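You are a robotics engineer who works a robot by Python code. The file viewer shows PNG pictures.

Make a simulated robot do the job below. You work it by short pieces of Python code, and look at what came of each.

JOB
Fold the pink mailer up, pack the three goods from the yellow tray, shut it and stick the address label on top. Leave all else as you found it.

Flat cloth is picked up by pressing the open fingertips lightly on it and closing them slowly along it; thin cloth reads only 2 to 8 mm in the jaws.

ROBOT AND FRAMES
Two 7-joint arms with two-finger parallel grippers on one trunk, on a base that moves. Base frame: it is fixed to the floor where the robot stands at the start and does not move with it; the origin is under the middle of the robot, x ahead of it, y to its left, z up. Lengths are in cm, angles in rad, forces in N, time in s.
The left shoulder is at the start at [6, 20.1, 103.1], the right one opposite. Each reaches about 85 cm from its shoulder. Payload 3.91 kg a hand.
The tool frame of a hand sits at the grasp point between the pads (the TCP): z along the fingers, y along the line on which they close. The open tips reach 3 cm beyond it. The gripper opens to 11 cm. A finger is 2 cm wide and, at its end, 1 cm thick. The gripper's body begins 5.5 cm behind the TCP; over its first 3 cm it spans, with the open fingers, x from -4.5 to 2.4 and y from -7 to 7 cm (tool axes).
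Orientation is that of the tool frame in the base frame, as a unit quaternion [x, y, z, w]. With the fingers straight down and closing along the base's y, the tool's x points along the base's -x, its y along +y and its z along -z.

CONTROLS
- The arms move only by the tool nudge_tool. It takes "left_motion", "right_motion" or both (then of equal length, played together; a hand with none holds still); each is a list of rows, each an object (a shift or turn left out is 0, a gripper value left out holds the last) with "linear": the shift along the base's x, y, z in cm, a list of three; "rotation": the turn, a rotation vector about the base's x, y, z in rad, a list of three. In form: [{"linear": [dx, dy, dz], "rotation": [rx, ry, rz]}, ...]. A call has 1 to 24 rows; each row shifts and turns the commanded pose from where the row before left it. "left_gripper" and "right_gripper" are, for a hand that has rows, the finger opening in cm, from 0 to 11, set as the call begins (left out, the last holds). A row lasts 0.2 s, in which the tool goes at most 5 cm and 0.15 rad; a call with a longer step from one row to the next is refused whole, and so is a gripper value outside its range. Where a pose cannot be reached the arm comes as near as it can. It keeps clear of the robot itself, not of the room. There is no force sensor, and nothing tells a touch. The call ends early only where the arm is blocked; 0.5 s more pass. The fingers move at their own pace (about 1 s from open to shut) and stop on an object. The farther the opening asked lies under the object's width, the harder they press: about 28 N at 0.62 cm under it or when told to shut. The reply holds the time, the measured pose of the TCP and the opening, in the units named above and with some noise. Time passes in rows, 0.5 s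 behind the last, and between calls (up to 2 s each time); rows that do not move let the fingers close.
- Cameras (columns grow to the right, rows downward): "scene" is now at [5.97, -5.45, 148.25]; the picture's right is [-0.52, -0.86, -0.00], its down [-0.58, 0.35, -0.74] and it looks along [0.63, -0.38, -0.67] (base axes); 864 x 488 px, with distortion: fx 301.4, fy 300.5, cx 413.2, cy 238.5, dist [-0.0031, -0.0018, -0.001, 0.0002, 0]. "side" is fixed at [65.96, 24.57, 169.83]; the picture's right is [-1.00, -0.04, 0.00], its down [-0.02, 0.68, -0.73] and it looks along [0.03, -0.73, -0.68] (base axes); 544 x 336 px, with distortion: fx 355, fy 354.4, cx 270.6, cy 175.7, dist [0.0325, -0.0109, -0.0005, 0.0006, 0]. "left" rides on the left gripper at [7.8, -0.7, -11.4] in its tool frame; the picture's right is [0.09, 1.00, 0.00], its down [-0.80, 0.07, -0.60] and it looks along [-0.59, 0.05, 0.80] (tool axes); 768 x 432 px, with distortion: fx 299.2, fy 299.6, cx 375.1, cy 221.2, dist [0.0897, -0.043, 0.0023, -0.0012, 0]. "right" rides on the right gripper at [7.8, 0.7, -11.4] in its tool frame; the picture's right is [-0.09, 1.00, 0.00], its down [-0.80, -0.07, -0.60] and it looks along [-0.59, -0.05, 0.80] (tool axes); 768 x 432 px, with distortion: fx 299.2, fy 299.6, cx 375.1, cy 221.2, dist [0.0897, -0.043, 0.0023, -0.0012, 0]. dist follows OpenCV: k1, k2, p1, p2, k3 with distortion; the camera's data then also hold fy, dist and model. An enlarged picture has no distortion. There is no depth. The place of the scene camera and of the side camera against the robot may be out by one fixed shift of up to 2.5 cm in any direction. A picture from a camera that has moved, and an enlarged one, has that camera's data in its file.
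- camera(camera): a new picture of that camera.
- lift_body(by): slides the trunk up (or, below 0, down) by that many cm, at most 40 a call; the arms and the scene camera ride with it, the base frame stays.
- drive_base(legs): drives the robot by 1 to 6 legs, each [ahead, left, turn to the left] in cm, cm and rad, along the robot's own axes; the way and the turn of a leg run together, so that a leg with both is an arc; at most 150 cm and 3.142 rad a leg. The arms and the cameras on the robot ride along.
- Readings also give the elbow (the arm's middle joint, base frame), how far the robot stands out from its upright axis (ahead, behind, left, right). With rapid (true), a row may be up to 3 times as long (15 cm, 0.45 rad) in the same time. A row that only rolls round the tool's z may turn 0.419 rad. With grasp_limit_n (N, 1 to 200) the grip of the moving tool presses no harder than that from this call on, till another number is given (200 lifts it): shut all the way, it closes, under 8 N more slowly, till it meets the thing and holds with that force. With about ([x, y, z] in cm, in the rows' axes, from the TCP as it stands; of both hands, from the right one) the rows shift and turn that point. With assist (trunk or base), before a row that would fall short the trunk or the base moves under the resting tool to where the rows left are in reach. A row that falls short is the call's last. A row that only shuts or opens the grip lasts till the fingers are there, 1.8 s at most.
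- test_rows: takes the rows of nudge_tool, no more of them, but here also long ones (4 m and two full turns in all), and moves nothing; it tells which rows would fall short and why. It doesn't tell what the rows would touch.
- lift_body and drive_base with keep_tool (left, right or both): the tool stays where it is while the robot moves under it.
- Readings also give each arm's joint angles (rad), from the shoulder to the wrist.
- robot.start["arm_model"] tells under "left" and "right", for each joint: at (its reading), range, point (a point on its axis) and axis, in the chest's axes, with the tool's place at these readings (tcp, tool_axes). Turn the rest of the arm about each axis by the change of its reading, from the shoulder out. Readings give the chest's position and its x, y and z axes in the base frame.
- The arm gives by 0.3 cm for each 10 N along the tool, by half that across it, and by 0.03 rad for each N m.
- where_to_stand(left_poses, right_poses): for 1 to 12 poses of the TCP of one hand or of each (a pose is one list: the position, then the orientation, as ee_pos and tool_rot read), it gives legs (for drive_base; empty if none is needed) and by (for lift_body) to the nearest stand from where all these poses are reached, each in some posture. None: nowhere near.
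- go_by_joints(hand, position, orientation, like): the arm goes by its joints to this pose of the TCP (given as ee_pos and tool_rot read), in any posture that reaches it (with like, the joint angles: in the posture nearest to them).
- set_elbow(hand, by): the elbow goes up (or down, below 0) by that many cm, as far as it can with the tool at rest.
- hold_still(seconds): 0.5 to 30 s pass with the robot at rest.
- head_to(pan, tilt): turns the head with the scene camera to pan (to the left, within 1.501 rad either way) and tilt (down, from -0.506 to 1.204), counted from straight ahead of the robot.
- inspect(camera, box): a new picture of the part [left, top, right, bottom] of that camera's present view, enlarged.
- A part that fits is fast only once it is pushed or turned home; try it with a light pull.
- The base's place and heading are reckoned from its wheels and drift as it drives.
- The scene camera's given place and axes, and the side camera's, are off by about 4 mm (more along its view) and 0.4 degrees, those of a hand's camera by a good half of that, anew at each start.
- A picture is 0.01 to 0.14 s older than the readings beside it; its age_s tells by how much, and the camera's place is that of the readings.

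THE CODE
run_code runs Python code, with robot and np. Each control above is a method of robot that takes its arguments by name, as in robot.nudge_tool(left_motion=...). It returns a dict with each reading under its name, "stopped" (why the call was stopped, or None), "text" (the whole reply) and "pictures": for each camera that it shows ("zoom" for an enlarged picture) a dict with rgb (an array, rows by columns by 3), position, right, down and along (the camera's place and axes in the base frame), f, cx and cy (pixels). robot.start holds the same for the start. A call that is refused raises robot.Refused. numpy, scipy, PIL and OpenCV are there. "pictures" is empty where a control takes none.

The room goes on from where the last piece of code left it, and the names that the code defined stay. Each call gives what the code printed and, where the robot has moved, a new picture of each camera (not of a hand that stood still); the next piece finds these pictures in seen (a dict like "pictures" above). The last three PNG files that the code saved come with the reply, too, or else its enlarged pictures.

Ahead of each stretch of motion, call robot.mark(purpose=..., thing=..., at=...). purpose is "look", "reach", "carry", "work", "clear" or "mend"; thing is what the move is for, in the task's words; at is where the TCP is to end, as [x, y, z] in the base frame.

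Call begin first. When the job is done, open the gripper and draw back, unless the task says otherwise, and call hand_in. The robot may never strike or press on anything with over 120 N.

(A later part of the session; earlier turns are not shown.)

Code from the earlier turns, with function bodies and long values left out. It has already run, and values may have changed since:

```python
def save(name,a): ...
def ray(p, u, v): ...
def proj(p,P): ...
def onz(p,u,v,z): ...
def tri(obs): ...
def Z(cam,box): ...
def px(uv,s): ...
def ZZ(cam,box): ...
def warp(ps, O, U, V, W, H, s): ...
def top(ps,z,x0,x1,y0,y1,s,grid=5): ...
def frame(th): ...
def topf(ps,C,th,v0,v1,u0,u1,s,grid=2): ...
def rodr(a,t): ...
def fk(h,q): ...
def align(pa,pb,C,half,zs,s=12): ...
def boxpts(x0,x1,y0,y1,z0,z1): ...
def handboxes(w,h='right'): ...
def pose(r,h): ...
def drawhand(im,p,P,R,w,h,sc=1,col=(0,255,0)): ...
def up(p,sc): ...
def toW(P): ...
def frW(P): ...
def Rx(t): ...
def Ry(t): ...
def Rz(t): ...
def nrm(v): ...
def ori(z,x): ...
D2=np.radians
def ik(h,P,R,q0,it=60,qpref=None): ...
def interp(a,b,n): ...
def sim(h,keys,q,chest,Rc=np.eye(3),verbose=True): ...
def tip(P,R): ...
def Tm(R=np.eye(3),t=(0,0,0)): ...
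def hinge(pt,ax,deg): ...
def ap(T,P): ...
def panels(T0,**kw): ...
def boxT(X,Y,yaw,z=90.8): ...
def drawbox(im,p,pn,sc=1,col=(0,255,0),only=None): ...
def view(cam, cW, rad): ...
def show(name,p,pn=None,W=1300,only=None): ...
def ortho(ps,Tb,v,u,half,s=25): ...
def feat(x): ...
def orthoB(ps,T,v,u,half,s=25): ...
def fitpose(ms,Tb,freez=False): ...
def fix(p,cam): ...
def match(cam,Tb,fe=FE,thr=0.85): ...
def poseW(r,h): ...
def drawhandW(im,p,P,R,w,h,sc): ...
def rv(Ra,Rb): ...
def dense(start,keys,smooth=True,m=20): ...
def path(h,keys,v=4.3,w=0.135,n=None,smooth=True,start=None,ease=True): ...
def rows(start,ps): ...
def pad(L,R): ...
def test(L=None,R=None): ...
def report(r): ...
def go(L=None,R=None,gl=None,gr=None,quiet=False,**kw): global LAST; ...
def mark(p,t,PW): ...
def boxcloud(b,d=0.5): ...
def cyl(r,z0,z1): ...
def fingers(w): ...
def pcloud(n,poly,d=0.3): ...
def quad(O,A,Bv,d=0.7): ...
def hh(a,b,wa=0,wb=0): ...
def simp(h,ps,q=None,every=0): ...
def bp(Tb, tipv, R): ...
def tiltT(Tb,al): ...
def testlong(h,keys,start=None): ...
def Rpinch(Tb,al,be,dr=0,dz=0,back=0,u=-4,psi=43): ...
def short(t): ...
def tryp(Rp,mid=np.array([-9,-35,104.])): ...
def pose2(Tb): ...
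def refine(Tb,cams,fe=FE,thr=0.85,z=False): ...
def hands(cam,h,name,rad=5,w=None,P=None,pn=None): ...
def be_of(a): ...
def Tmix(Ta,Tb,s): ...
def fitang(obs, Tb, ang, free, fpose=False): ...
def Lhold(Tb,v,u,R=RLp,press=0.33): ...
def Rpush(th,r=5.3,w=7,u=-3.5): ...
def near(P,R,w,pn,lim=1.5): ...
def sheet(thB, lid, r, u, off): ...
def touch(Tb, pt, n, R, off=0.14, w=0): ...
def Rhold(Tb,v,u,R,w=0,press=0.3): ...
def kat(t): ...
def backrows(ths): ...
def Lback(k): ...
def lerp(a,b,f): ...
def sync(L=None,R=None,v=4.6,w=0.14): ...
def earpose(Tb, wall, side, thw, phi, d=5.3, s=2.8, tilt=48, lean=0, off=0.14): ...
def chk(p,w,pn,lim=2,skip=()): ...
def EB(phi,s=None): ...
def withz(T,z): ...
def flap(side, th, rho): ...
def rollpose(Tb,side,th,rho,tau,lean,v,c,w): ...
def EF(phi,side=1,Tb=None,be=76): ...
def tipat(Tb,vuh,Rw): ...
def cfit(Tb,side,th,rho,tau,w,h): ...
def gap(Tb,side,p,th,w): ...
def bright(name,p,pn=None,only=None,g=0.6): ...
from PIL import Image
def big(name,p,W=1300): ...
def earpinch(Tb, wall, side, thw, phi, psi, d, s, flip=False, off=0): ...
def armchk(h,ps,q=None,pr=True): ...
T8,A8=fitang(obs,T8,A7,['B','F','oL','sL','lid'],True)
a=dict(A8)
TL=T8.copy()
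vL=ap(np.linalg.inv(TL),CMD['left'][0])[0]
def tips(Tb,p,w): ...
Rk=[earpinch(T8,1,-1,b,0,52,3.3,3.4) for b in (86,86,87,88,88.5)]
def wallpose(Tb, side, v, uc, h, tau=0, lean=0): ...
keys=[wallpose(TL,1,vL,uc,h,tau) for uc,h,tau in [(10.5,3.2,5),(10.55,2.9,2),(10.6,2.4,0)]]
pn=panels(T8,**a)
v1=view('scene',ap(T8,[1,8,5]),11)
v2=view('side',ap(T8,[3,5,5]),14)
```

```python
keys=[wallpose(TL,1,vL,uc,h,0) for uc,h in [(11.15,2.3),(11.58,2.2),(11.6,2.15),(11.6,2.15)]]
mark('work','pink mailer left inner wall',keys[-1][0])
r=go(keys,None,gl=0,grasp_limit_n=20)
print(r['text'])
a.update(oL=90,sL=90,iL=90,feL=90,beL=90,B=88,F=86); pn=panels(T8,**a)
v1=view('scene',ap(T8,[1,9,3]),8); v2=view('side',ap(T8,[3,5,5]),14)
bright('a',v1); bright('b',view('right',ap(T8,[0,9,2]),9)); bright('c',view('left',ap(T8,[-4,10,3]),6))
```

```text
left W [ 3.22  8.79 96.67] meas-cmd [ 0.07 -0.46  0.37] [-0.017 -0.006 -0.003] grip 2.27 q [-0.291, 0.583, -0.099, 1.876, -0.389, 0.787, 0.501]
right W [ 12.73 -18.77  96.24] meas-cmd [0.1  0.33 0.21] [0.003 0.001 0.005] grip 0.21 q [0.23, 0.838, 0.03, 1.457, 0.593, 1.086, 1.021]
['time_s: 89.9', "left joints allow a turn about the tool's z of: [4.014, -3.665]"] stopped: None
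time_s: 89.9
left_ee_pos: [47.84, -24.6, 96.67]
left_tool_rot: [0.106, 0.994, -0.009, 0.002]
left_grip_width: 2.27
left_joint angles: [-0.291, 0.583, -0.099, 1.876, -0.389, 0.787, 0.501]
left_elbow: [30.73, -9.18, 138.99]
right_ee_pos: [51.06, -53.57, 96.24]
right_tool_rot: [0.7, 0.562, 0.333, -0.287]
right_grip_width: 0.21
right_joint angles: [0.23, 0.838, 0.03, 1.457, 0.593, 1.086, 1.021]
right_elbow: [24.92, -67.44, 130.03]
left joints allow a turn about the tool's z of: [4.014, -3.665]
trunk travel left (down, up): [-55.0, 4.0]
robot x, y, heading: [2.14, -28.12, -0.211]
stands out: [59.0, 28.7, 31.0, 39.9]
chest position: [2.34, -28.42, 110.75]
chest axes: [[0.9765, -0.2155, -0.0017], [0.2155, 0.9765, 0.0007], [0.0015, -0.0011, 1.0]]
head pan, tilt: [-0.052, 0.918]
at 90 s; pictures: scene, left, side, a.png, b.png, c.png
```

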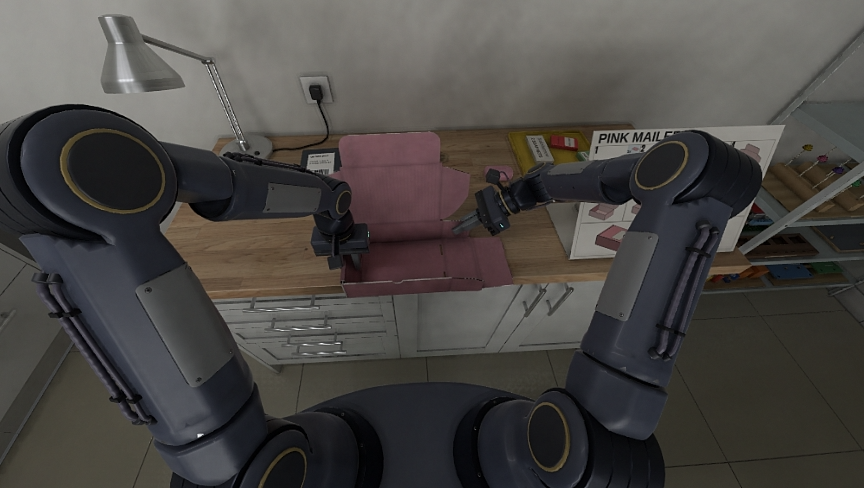

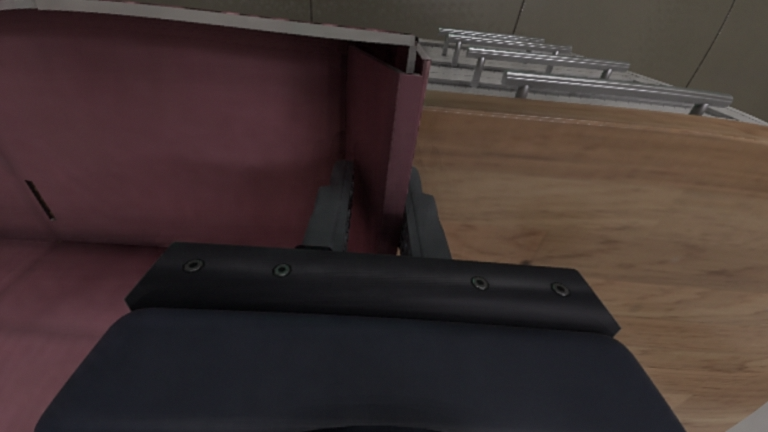

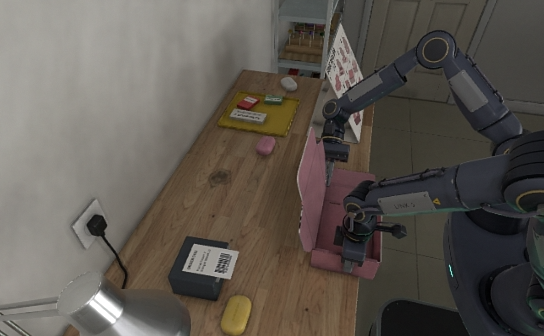

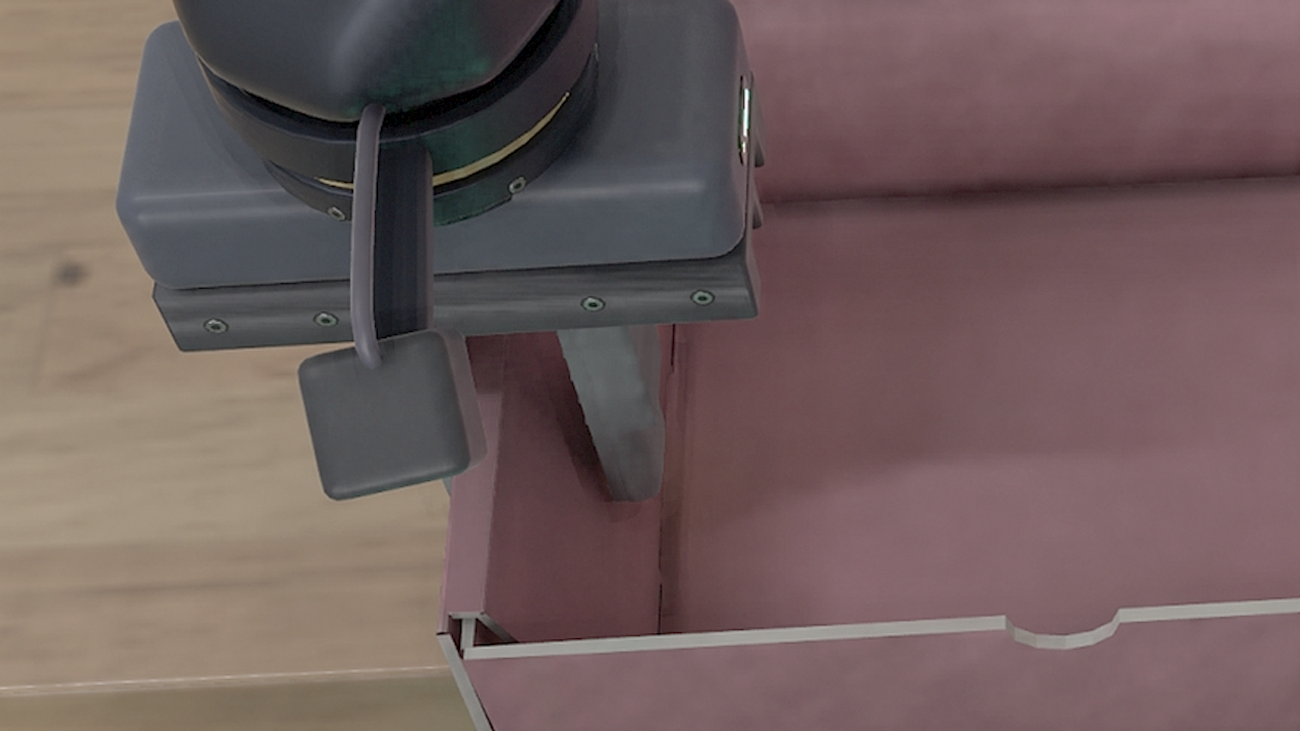

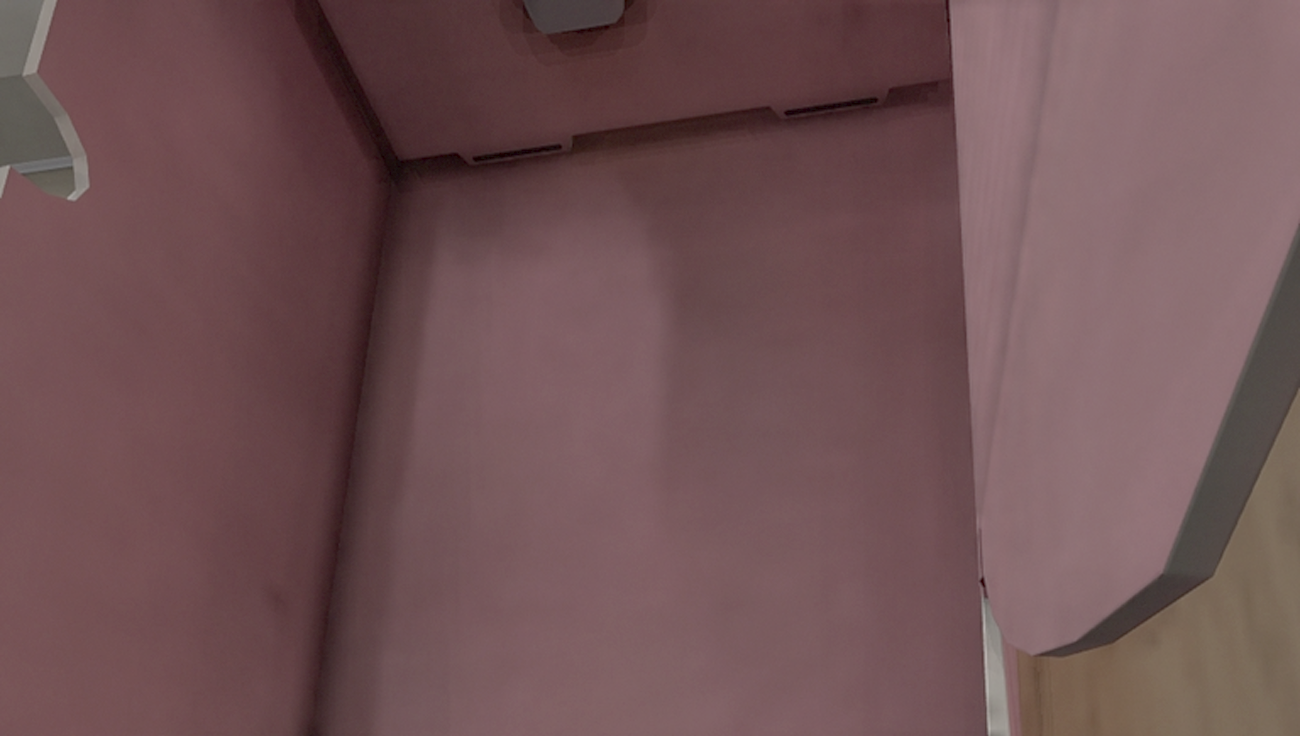

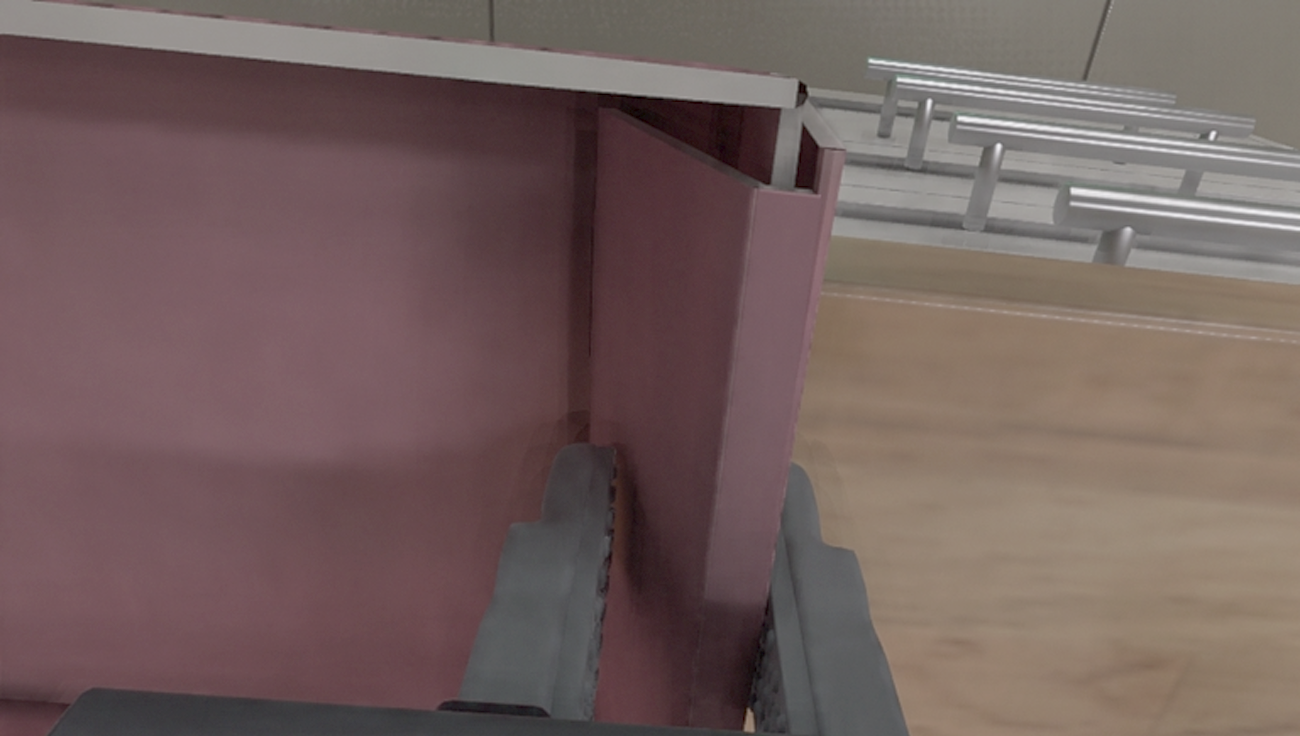

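```python
keys=[wallpose(TL,1,vL,uc,h,0) for uc,h in [(11.6,2.45),(11.65,2.65),(11.65,2.65),(11.65,2.65)]]
mark('work','pink mailer left inner wall',keys[-1][0])
r=go(keys,None,gl=0,grasp_limit_n=200)
v1=view('scene',ap(T8,[1,9,3]),8)
bright('a',v1); bright('b',view('right',ap(T8,[0,9,2]),9)); bright('c',view('left',ap(T8,[-4,10,3]),6))
```

```text
left W [ 3.06  9.26 97.09] meas-cmd [-0.09 -0.04  0.29] [-0.001 -0.006  0.005] grip 0.87 q [-0.298, 0.572, -0.11, 1.88, -0.4, 0.801, 0.511]
right W [ 12.74 -18.74  96.24] meas-cmd [0.12 0.36 0.21] [0.004 0.003 0.006] grip 0.21 q [0.23, 0.838, 0.03, 1.457, 0.595, 1.087, 1.021]
['time_s: 91.5', "left joints allow a turn about the tool's z of: [4.014, -3.665]"] stopped: None
at 91 s; pictures: scene, left, side, a.png, b.png, c.png
```

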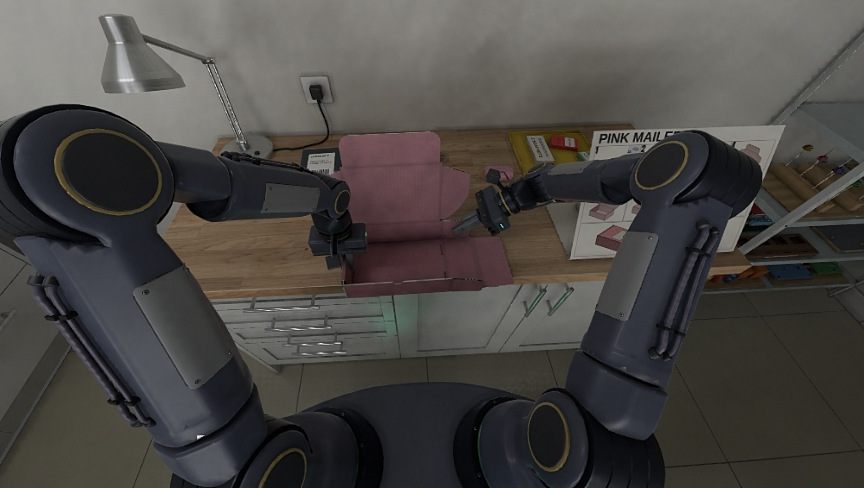

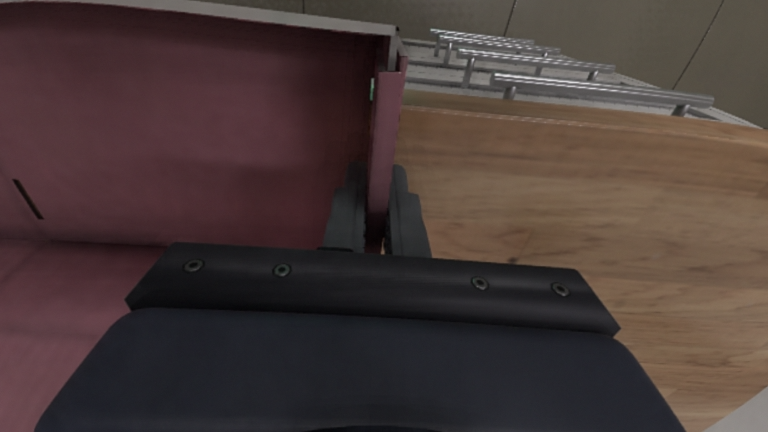

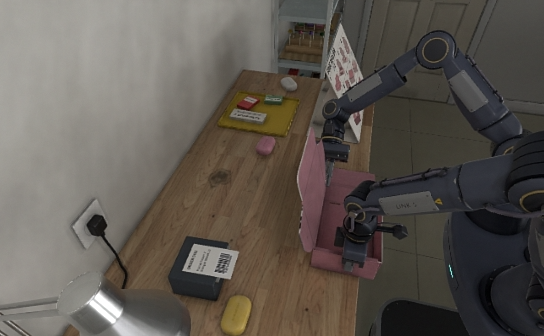

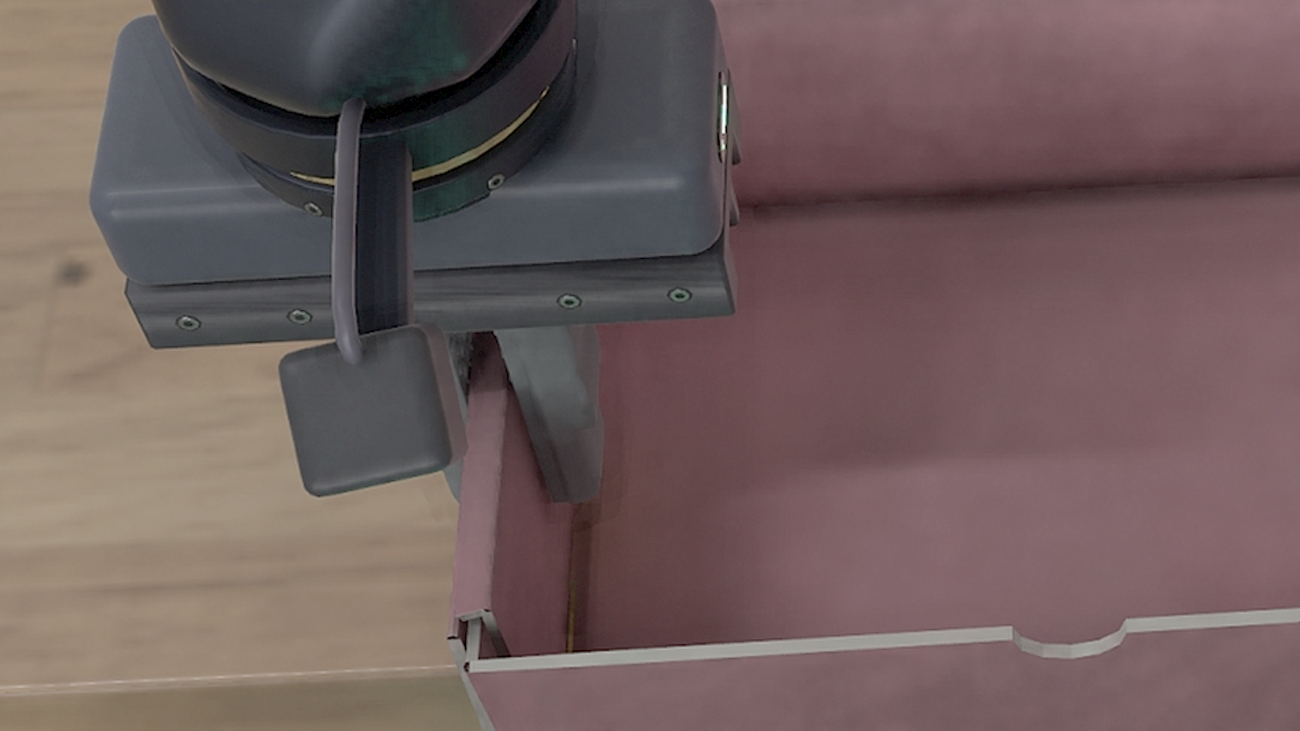

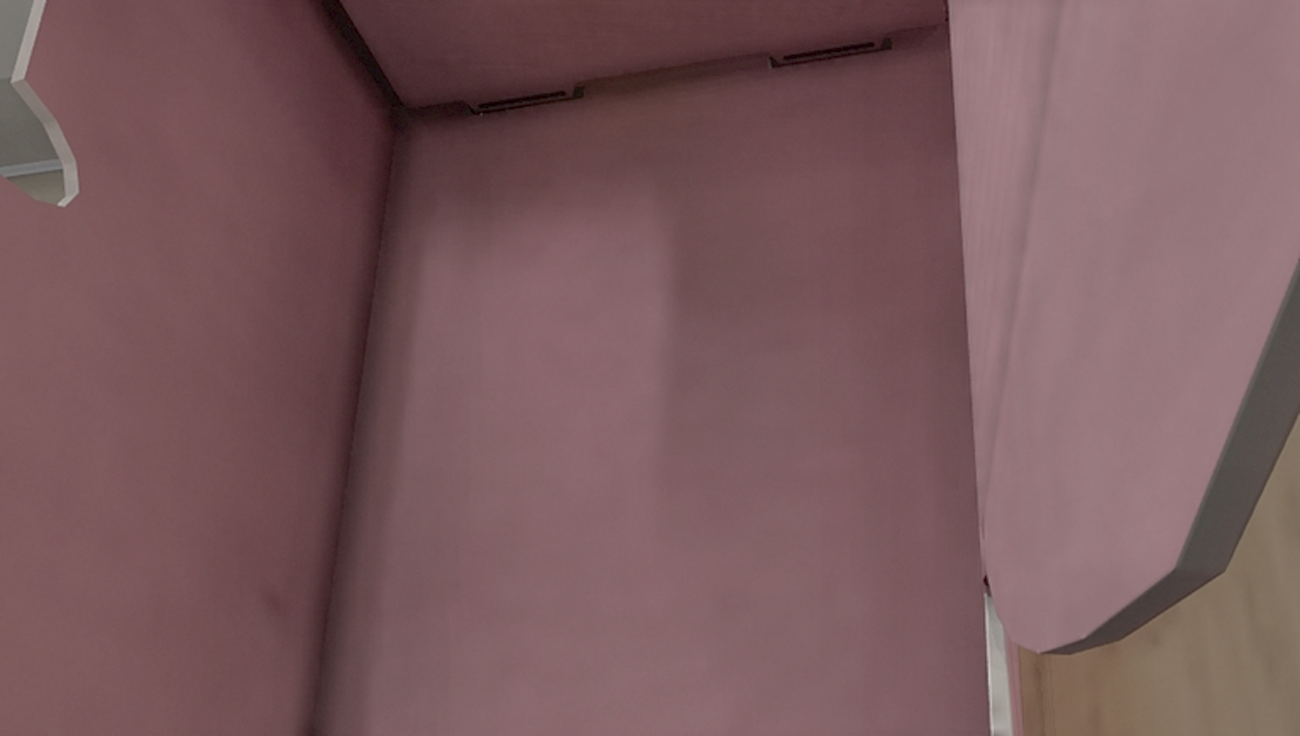

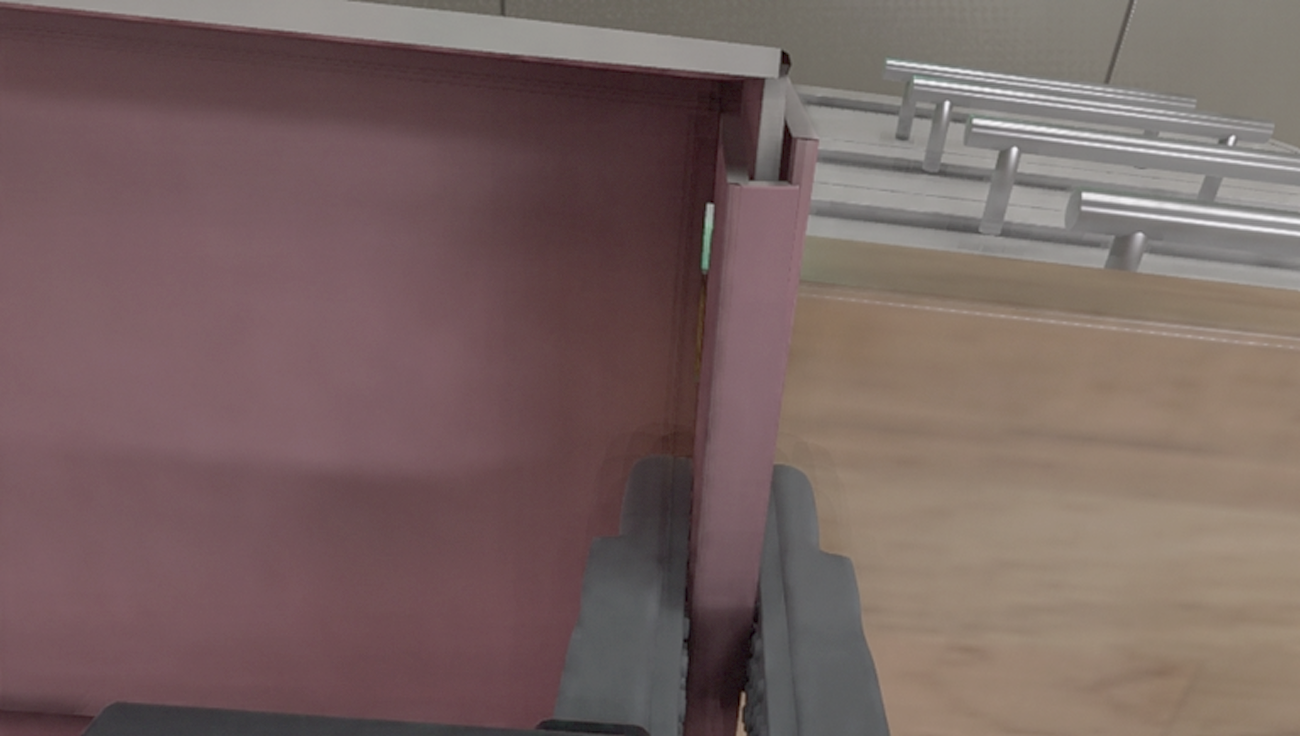

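```python
keys=[wallpose(TL,1,vL,uc,h,0) for uc,h in [(11.6,2.6),(11.55,2.2),(11.5,1.7),(11.5,1.2),(11.5,1.0)]]
mark('work','pink mailer left inner wall tabs',keys[-1][0])
r=go(keys,None,grasp_limit_n=14)
print(r['text'][-300:])
v1=view('scene',ap(T8,[-2,9,3]),7)
bright('a',v1); bright('b',view('right',ap(T8,[0,11,1]),6),g=0.45); bright('c',view('left',ap(T8,[-5,11,4]),5))
```

```text
left W [ 3.12  9.25 95.91] meas-cmd [-0.03  0.1   0.76] [ 0.005 -0.007  0.007] grip 0.96 q [-0.3, 0.606, -0.12, 1.878, -0.41, 0.77, 0.525]
right W [ 12.59 -19.01  96.27] meas-cmd [-0.04  0.08  0.24] [0.004 0.002 0.002] grip 0.21 q [0.232, 0.841, 0.028, 1.452, 0.593, 1.091, 1.021]
['time_s: 92.7', "left joints allow a turn about the tool's z of: [4.014, -3.665]"] stopped: None
[4.014, -3.665]
trunk travel left (down, up): [-55.0, 4.0]
robot x, y, heading: [2.14, -28.12, -0.211]
stands out: [59.0, 28.7, 30.6, 39.8]
chest position: [2.29, -28.38, 110.71]
chest axes: [[0.9765, -0.2154, -0.001], [0.2154, 0.9765, -0.0001], [0.001, -0.0002, 1.0]]
head pan, tilt: [-0.052, 0.918]
Traceback (most recent call last):
  File "code86", line 7, in <module>
    bright('a',v1); bright('b',view('right',ap(T8,[0,11,1]),6),g=0.45); bright('c',view('left',ap(T8,[-5,11,4]),5))
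                               ~~~~^^^^^^^^^^^^^^^^^^^^^^^^^^^
  File "code15", line 42, in view
    return ZZ(cam,[int(round(x)) for x in bx])
  File "code6", line 5, in ZZ
    def ZZ(cam,box): return fix(Z(cam,box),cam)
                                ~^^^^^^^^^
  File "code2", line 30, in Z
    def Z(cam,box): return robot.inspect(camera=cam,box=box)['pictures']['zoom']
                           ~~~~~~~~~~~~~^^^^^^^^^^^^^^^^^^^^
Refused: -15 is not a number from 0 to 432
at 93 s; pictures: scene, left, side, a.png
```

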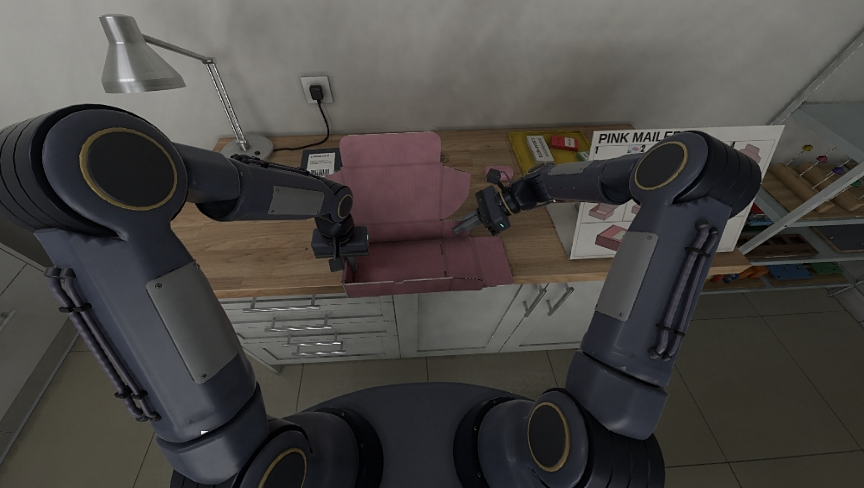

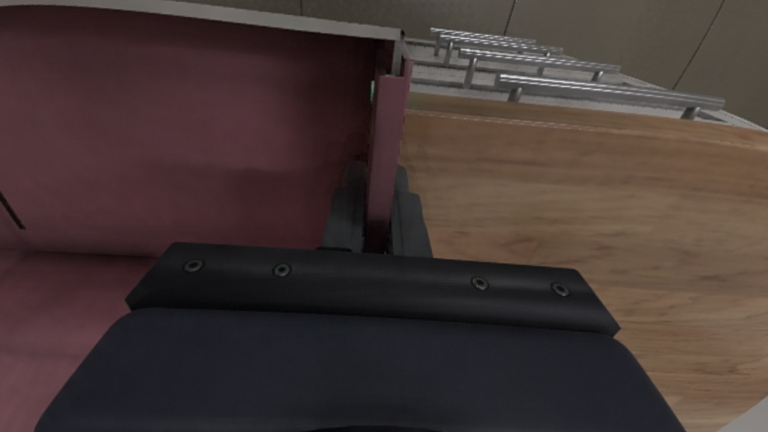

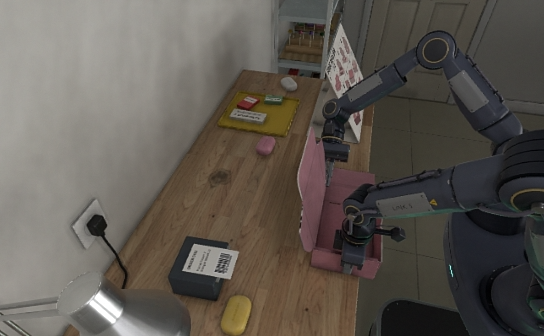

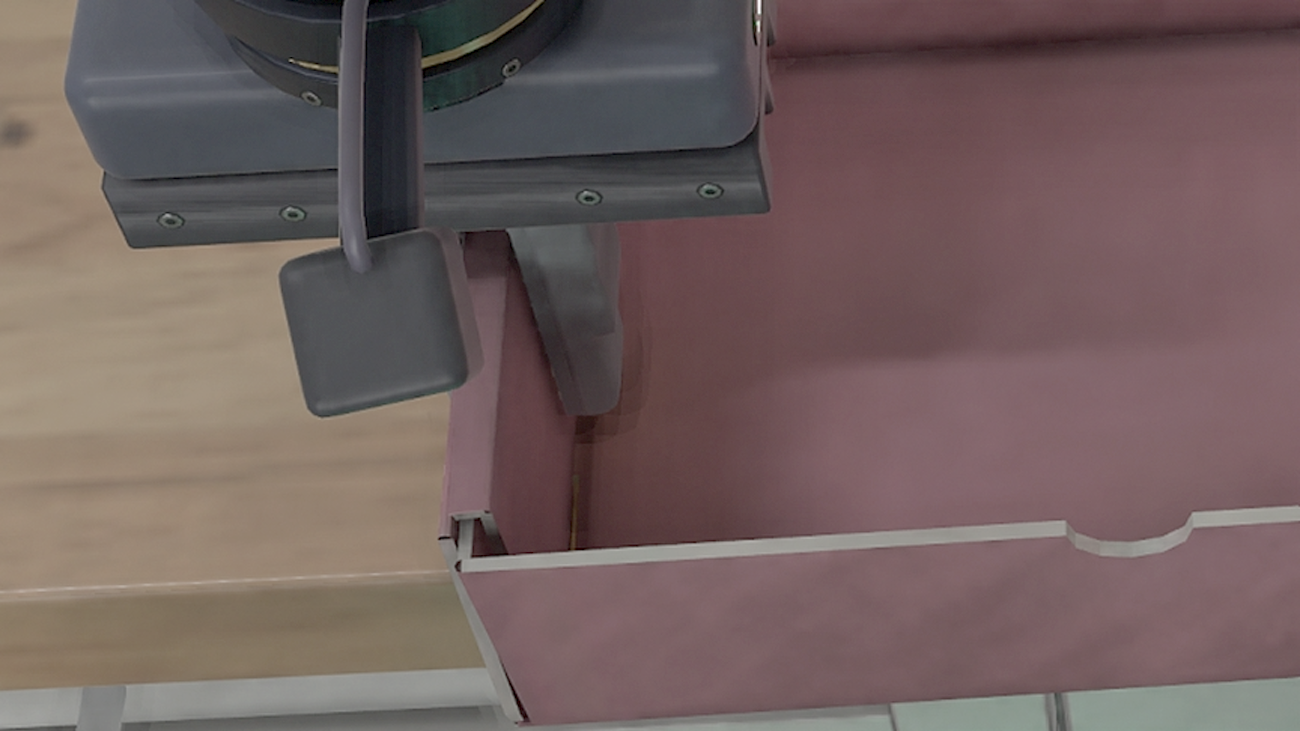

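```python
p=robot.camera(camera='right')['pictures']['right']; bright('a',p,g=0.5)
z=ZZ('right',[180,0,420,110]); bright('b',z,g=0.4)
bright('c',view('left',ap(T8,[-5,11,4]),4))
```

```text
at 93 s; pictures: a.png, b.png, c.png
```

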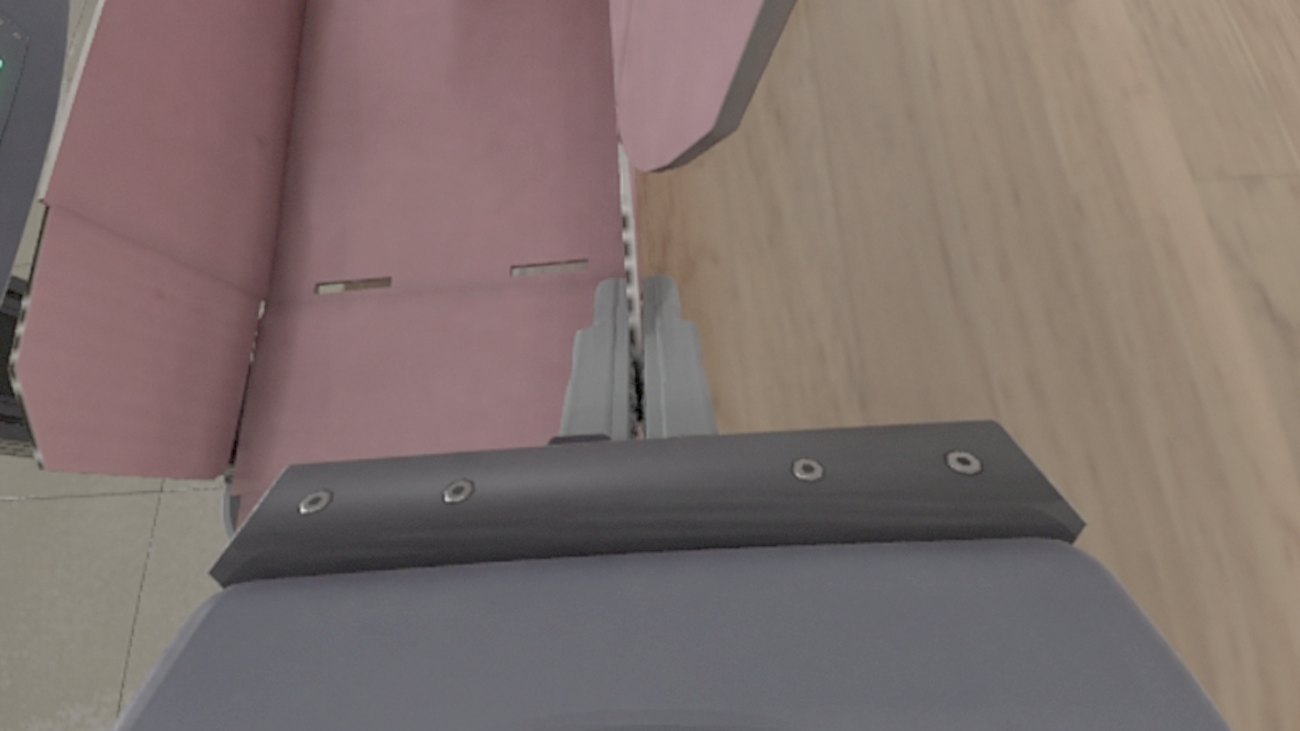

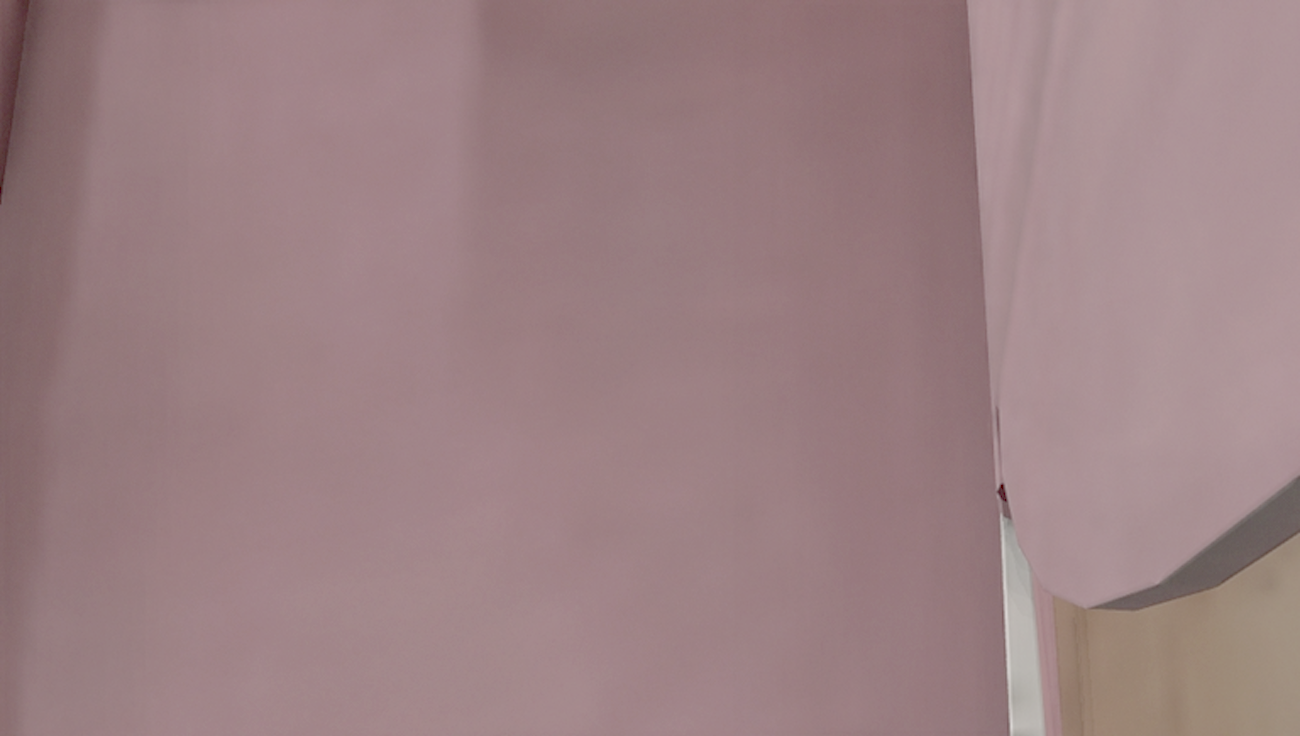

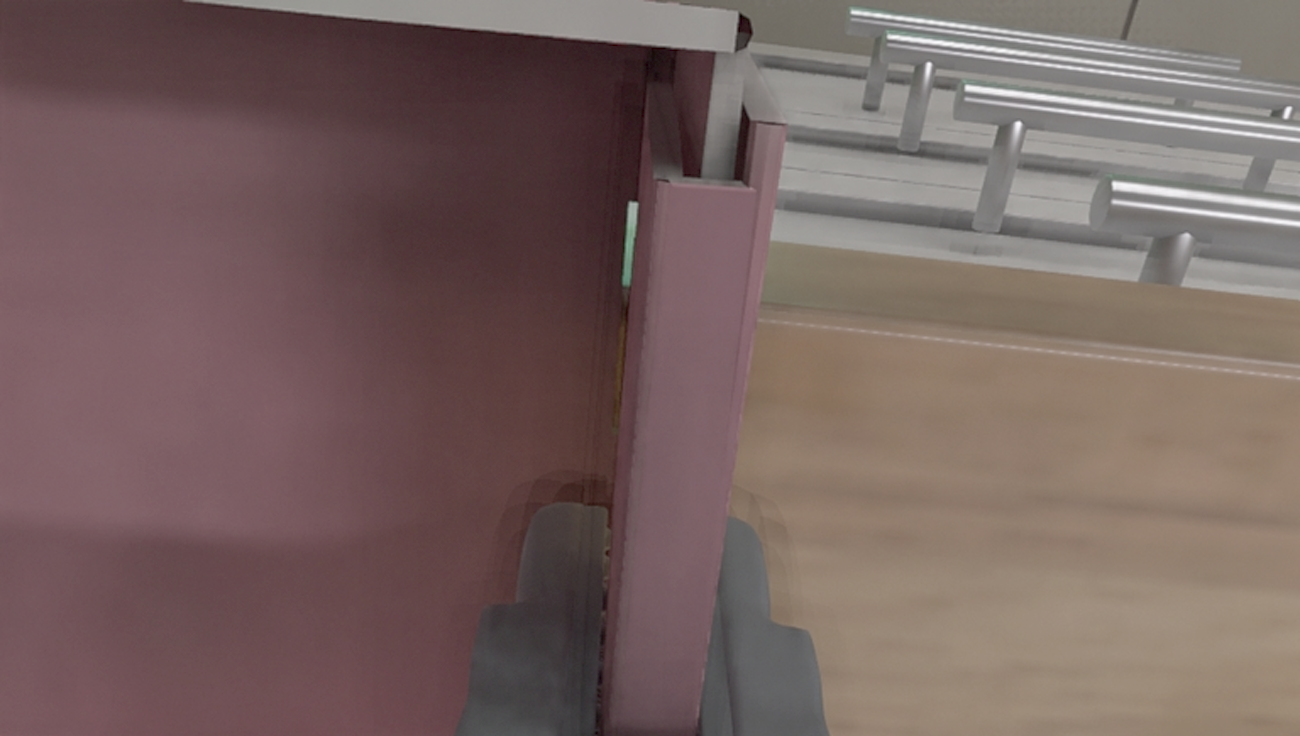

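```python
a.update(sL=90,iL=90); pn=panels(T8,**a)
z=ZZ('right',[190,0,440,20]); bright('a',z,g=0.4)
im=z['rgb']; print(im.shape)
sub=im[:int(im.shape[0]*0.4),int(im.shape[1]*0.1):int(im.shape[1]*0.85)].astype(float)
sub=np.clip(255*(sub/sub.max())**0.6,0,255).astype(np.uint8)
save('b.png',np.array(Image.fromarray(sub).resize((1400,int(1400*sub.shape[0]/sub.shape[1])),Image.LANCZOS)))
bright('c',view('scene',ap(T8,[-6,11.5,5]),3.5))
```

```text
(435, 768, 3)
at 93 s; pictures: a.png, b.png, c.png
```

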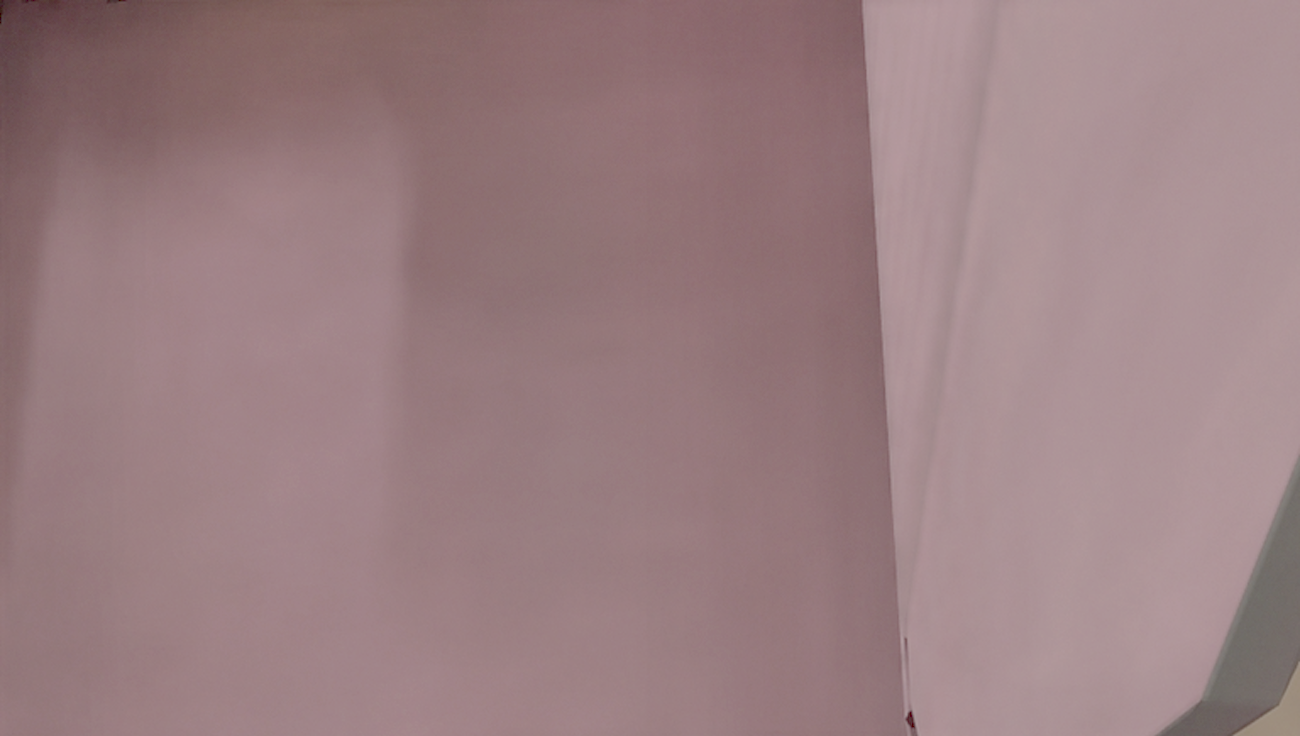

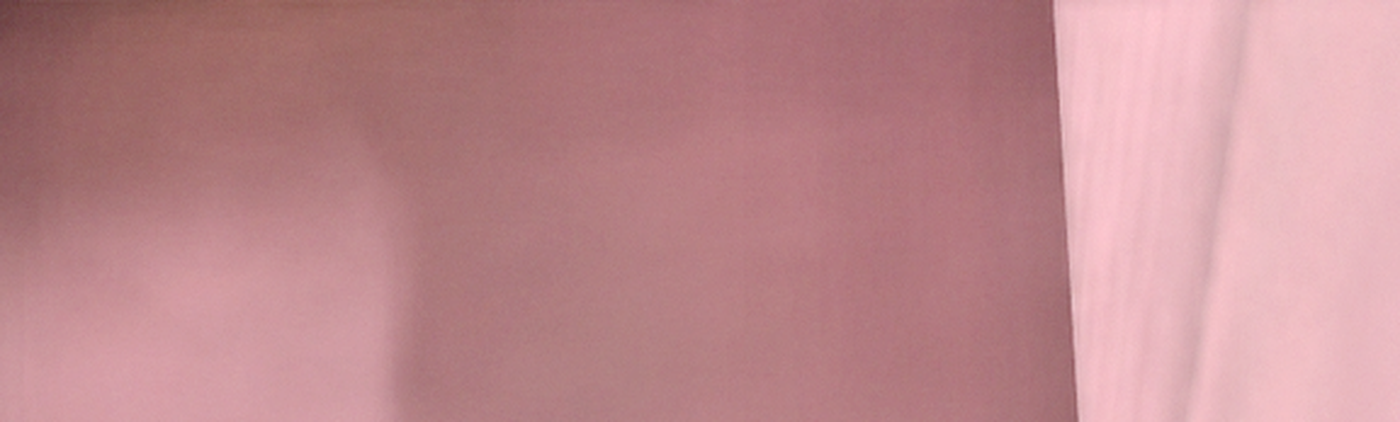

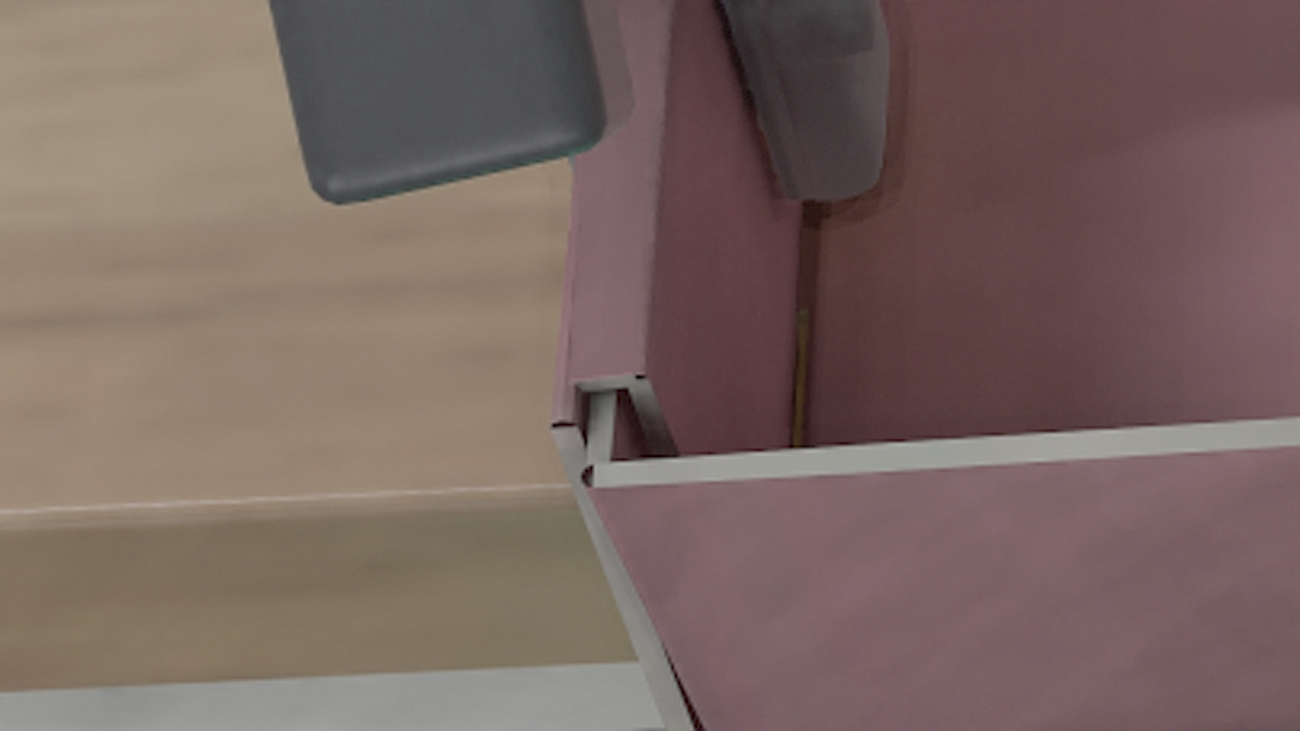

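```python
z=view('right',ap(T8,[0,9,2]),9); bright('a',z,g=0.5)
def crop(name,p,box,W=1400,g=0.6):
    im=p['rgb']; s=im.shape[1]/1300; x0,y0,x1,y1=[int(round(b*s)) for b in box]
    sub=im[y0:y1,x0:x1].astype(float); sub=np.clip(255*(sub/np.percentile(sub,99.5))**g,0,255).astype(np.uint8)
    save(name+'.png',np.array(Image.fromarray(sub).resize((W,int(W*sub.shape[0]/sub.shape[1])),Image.BICUBIC)))
crop('b',z,[380,0,940,180])
```

```text
at 93 s; pictures: a.png, b.png
```

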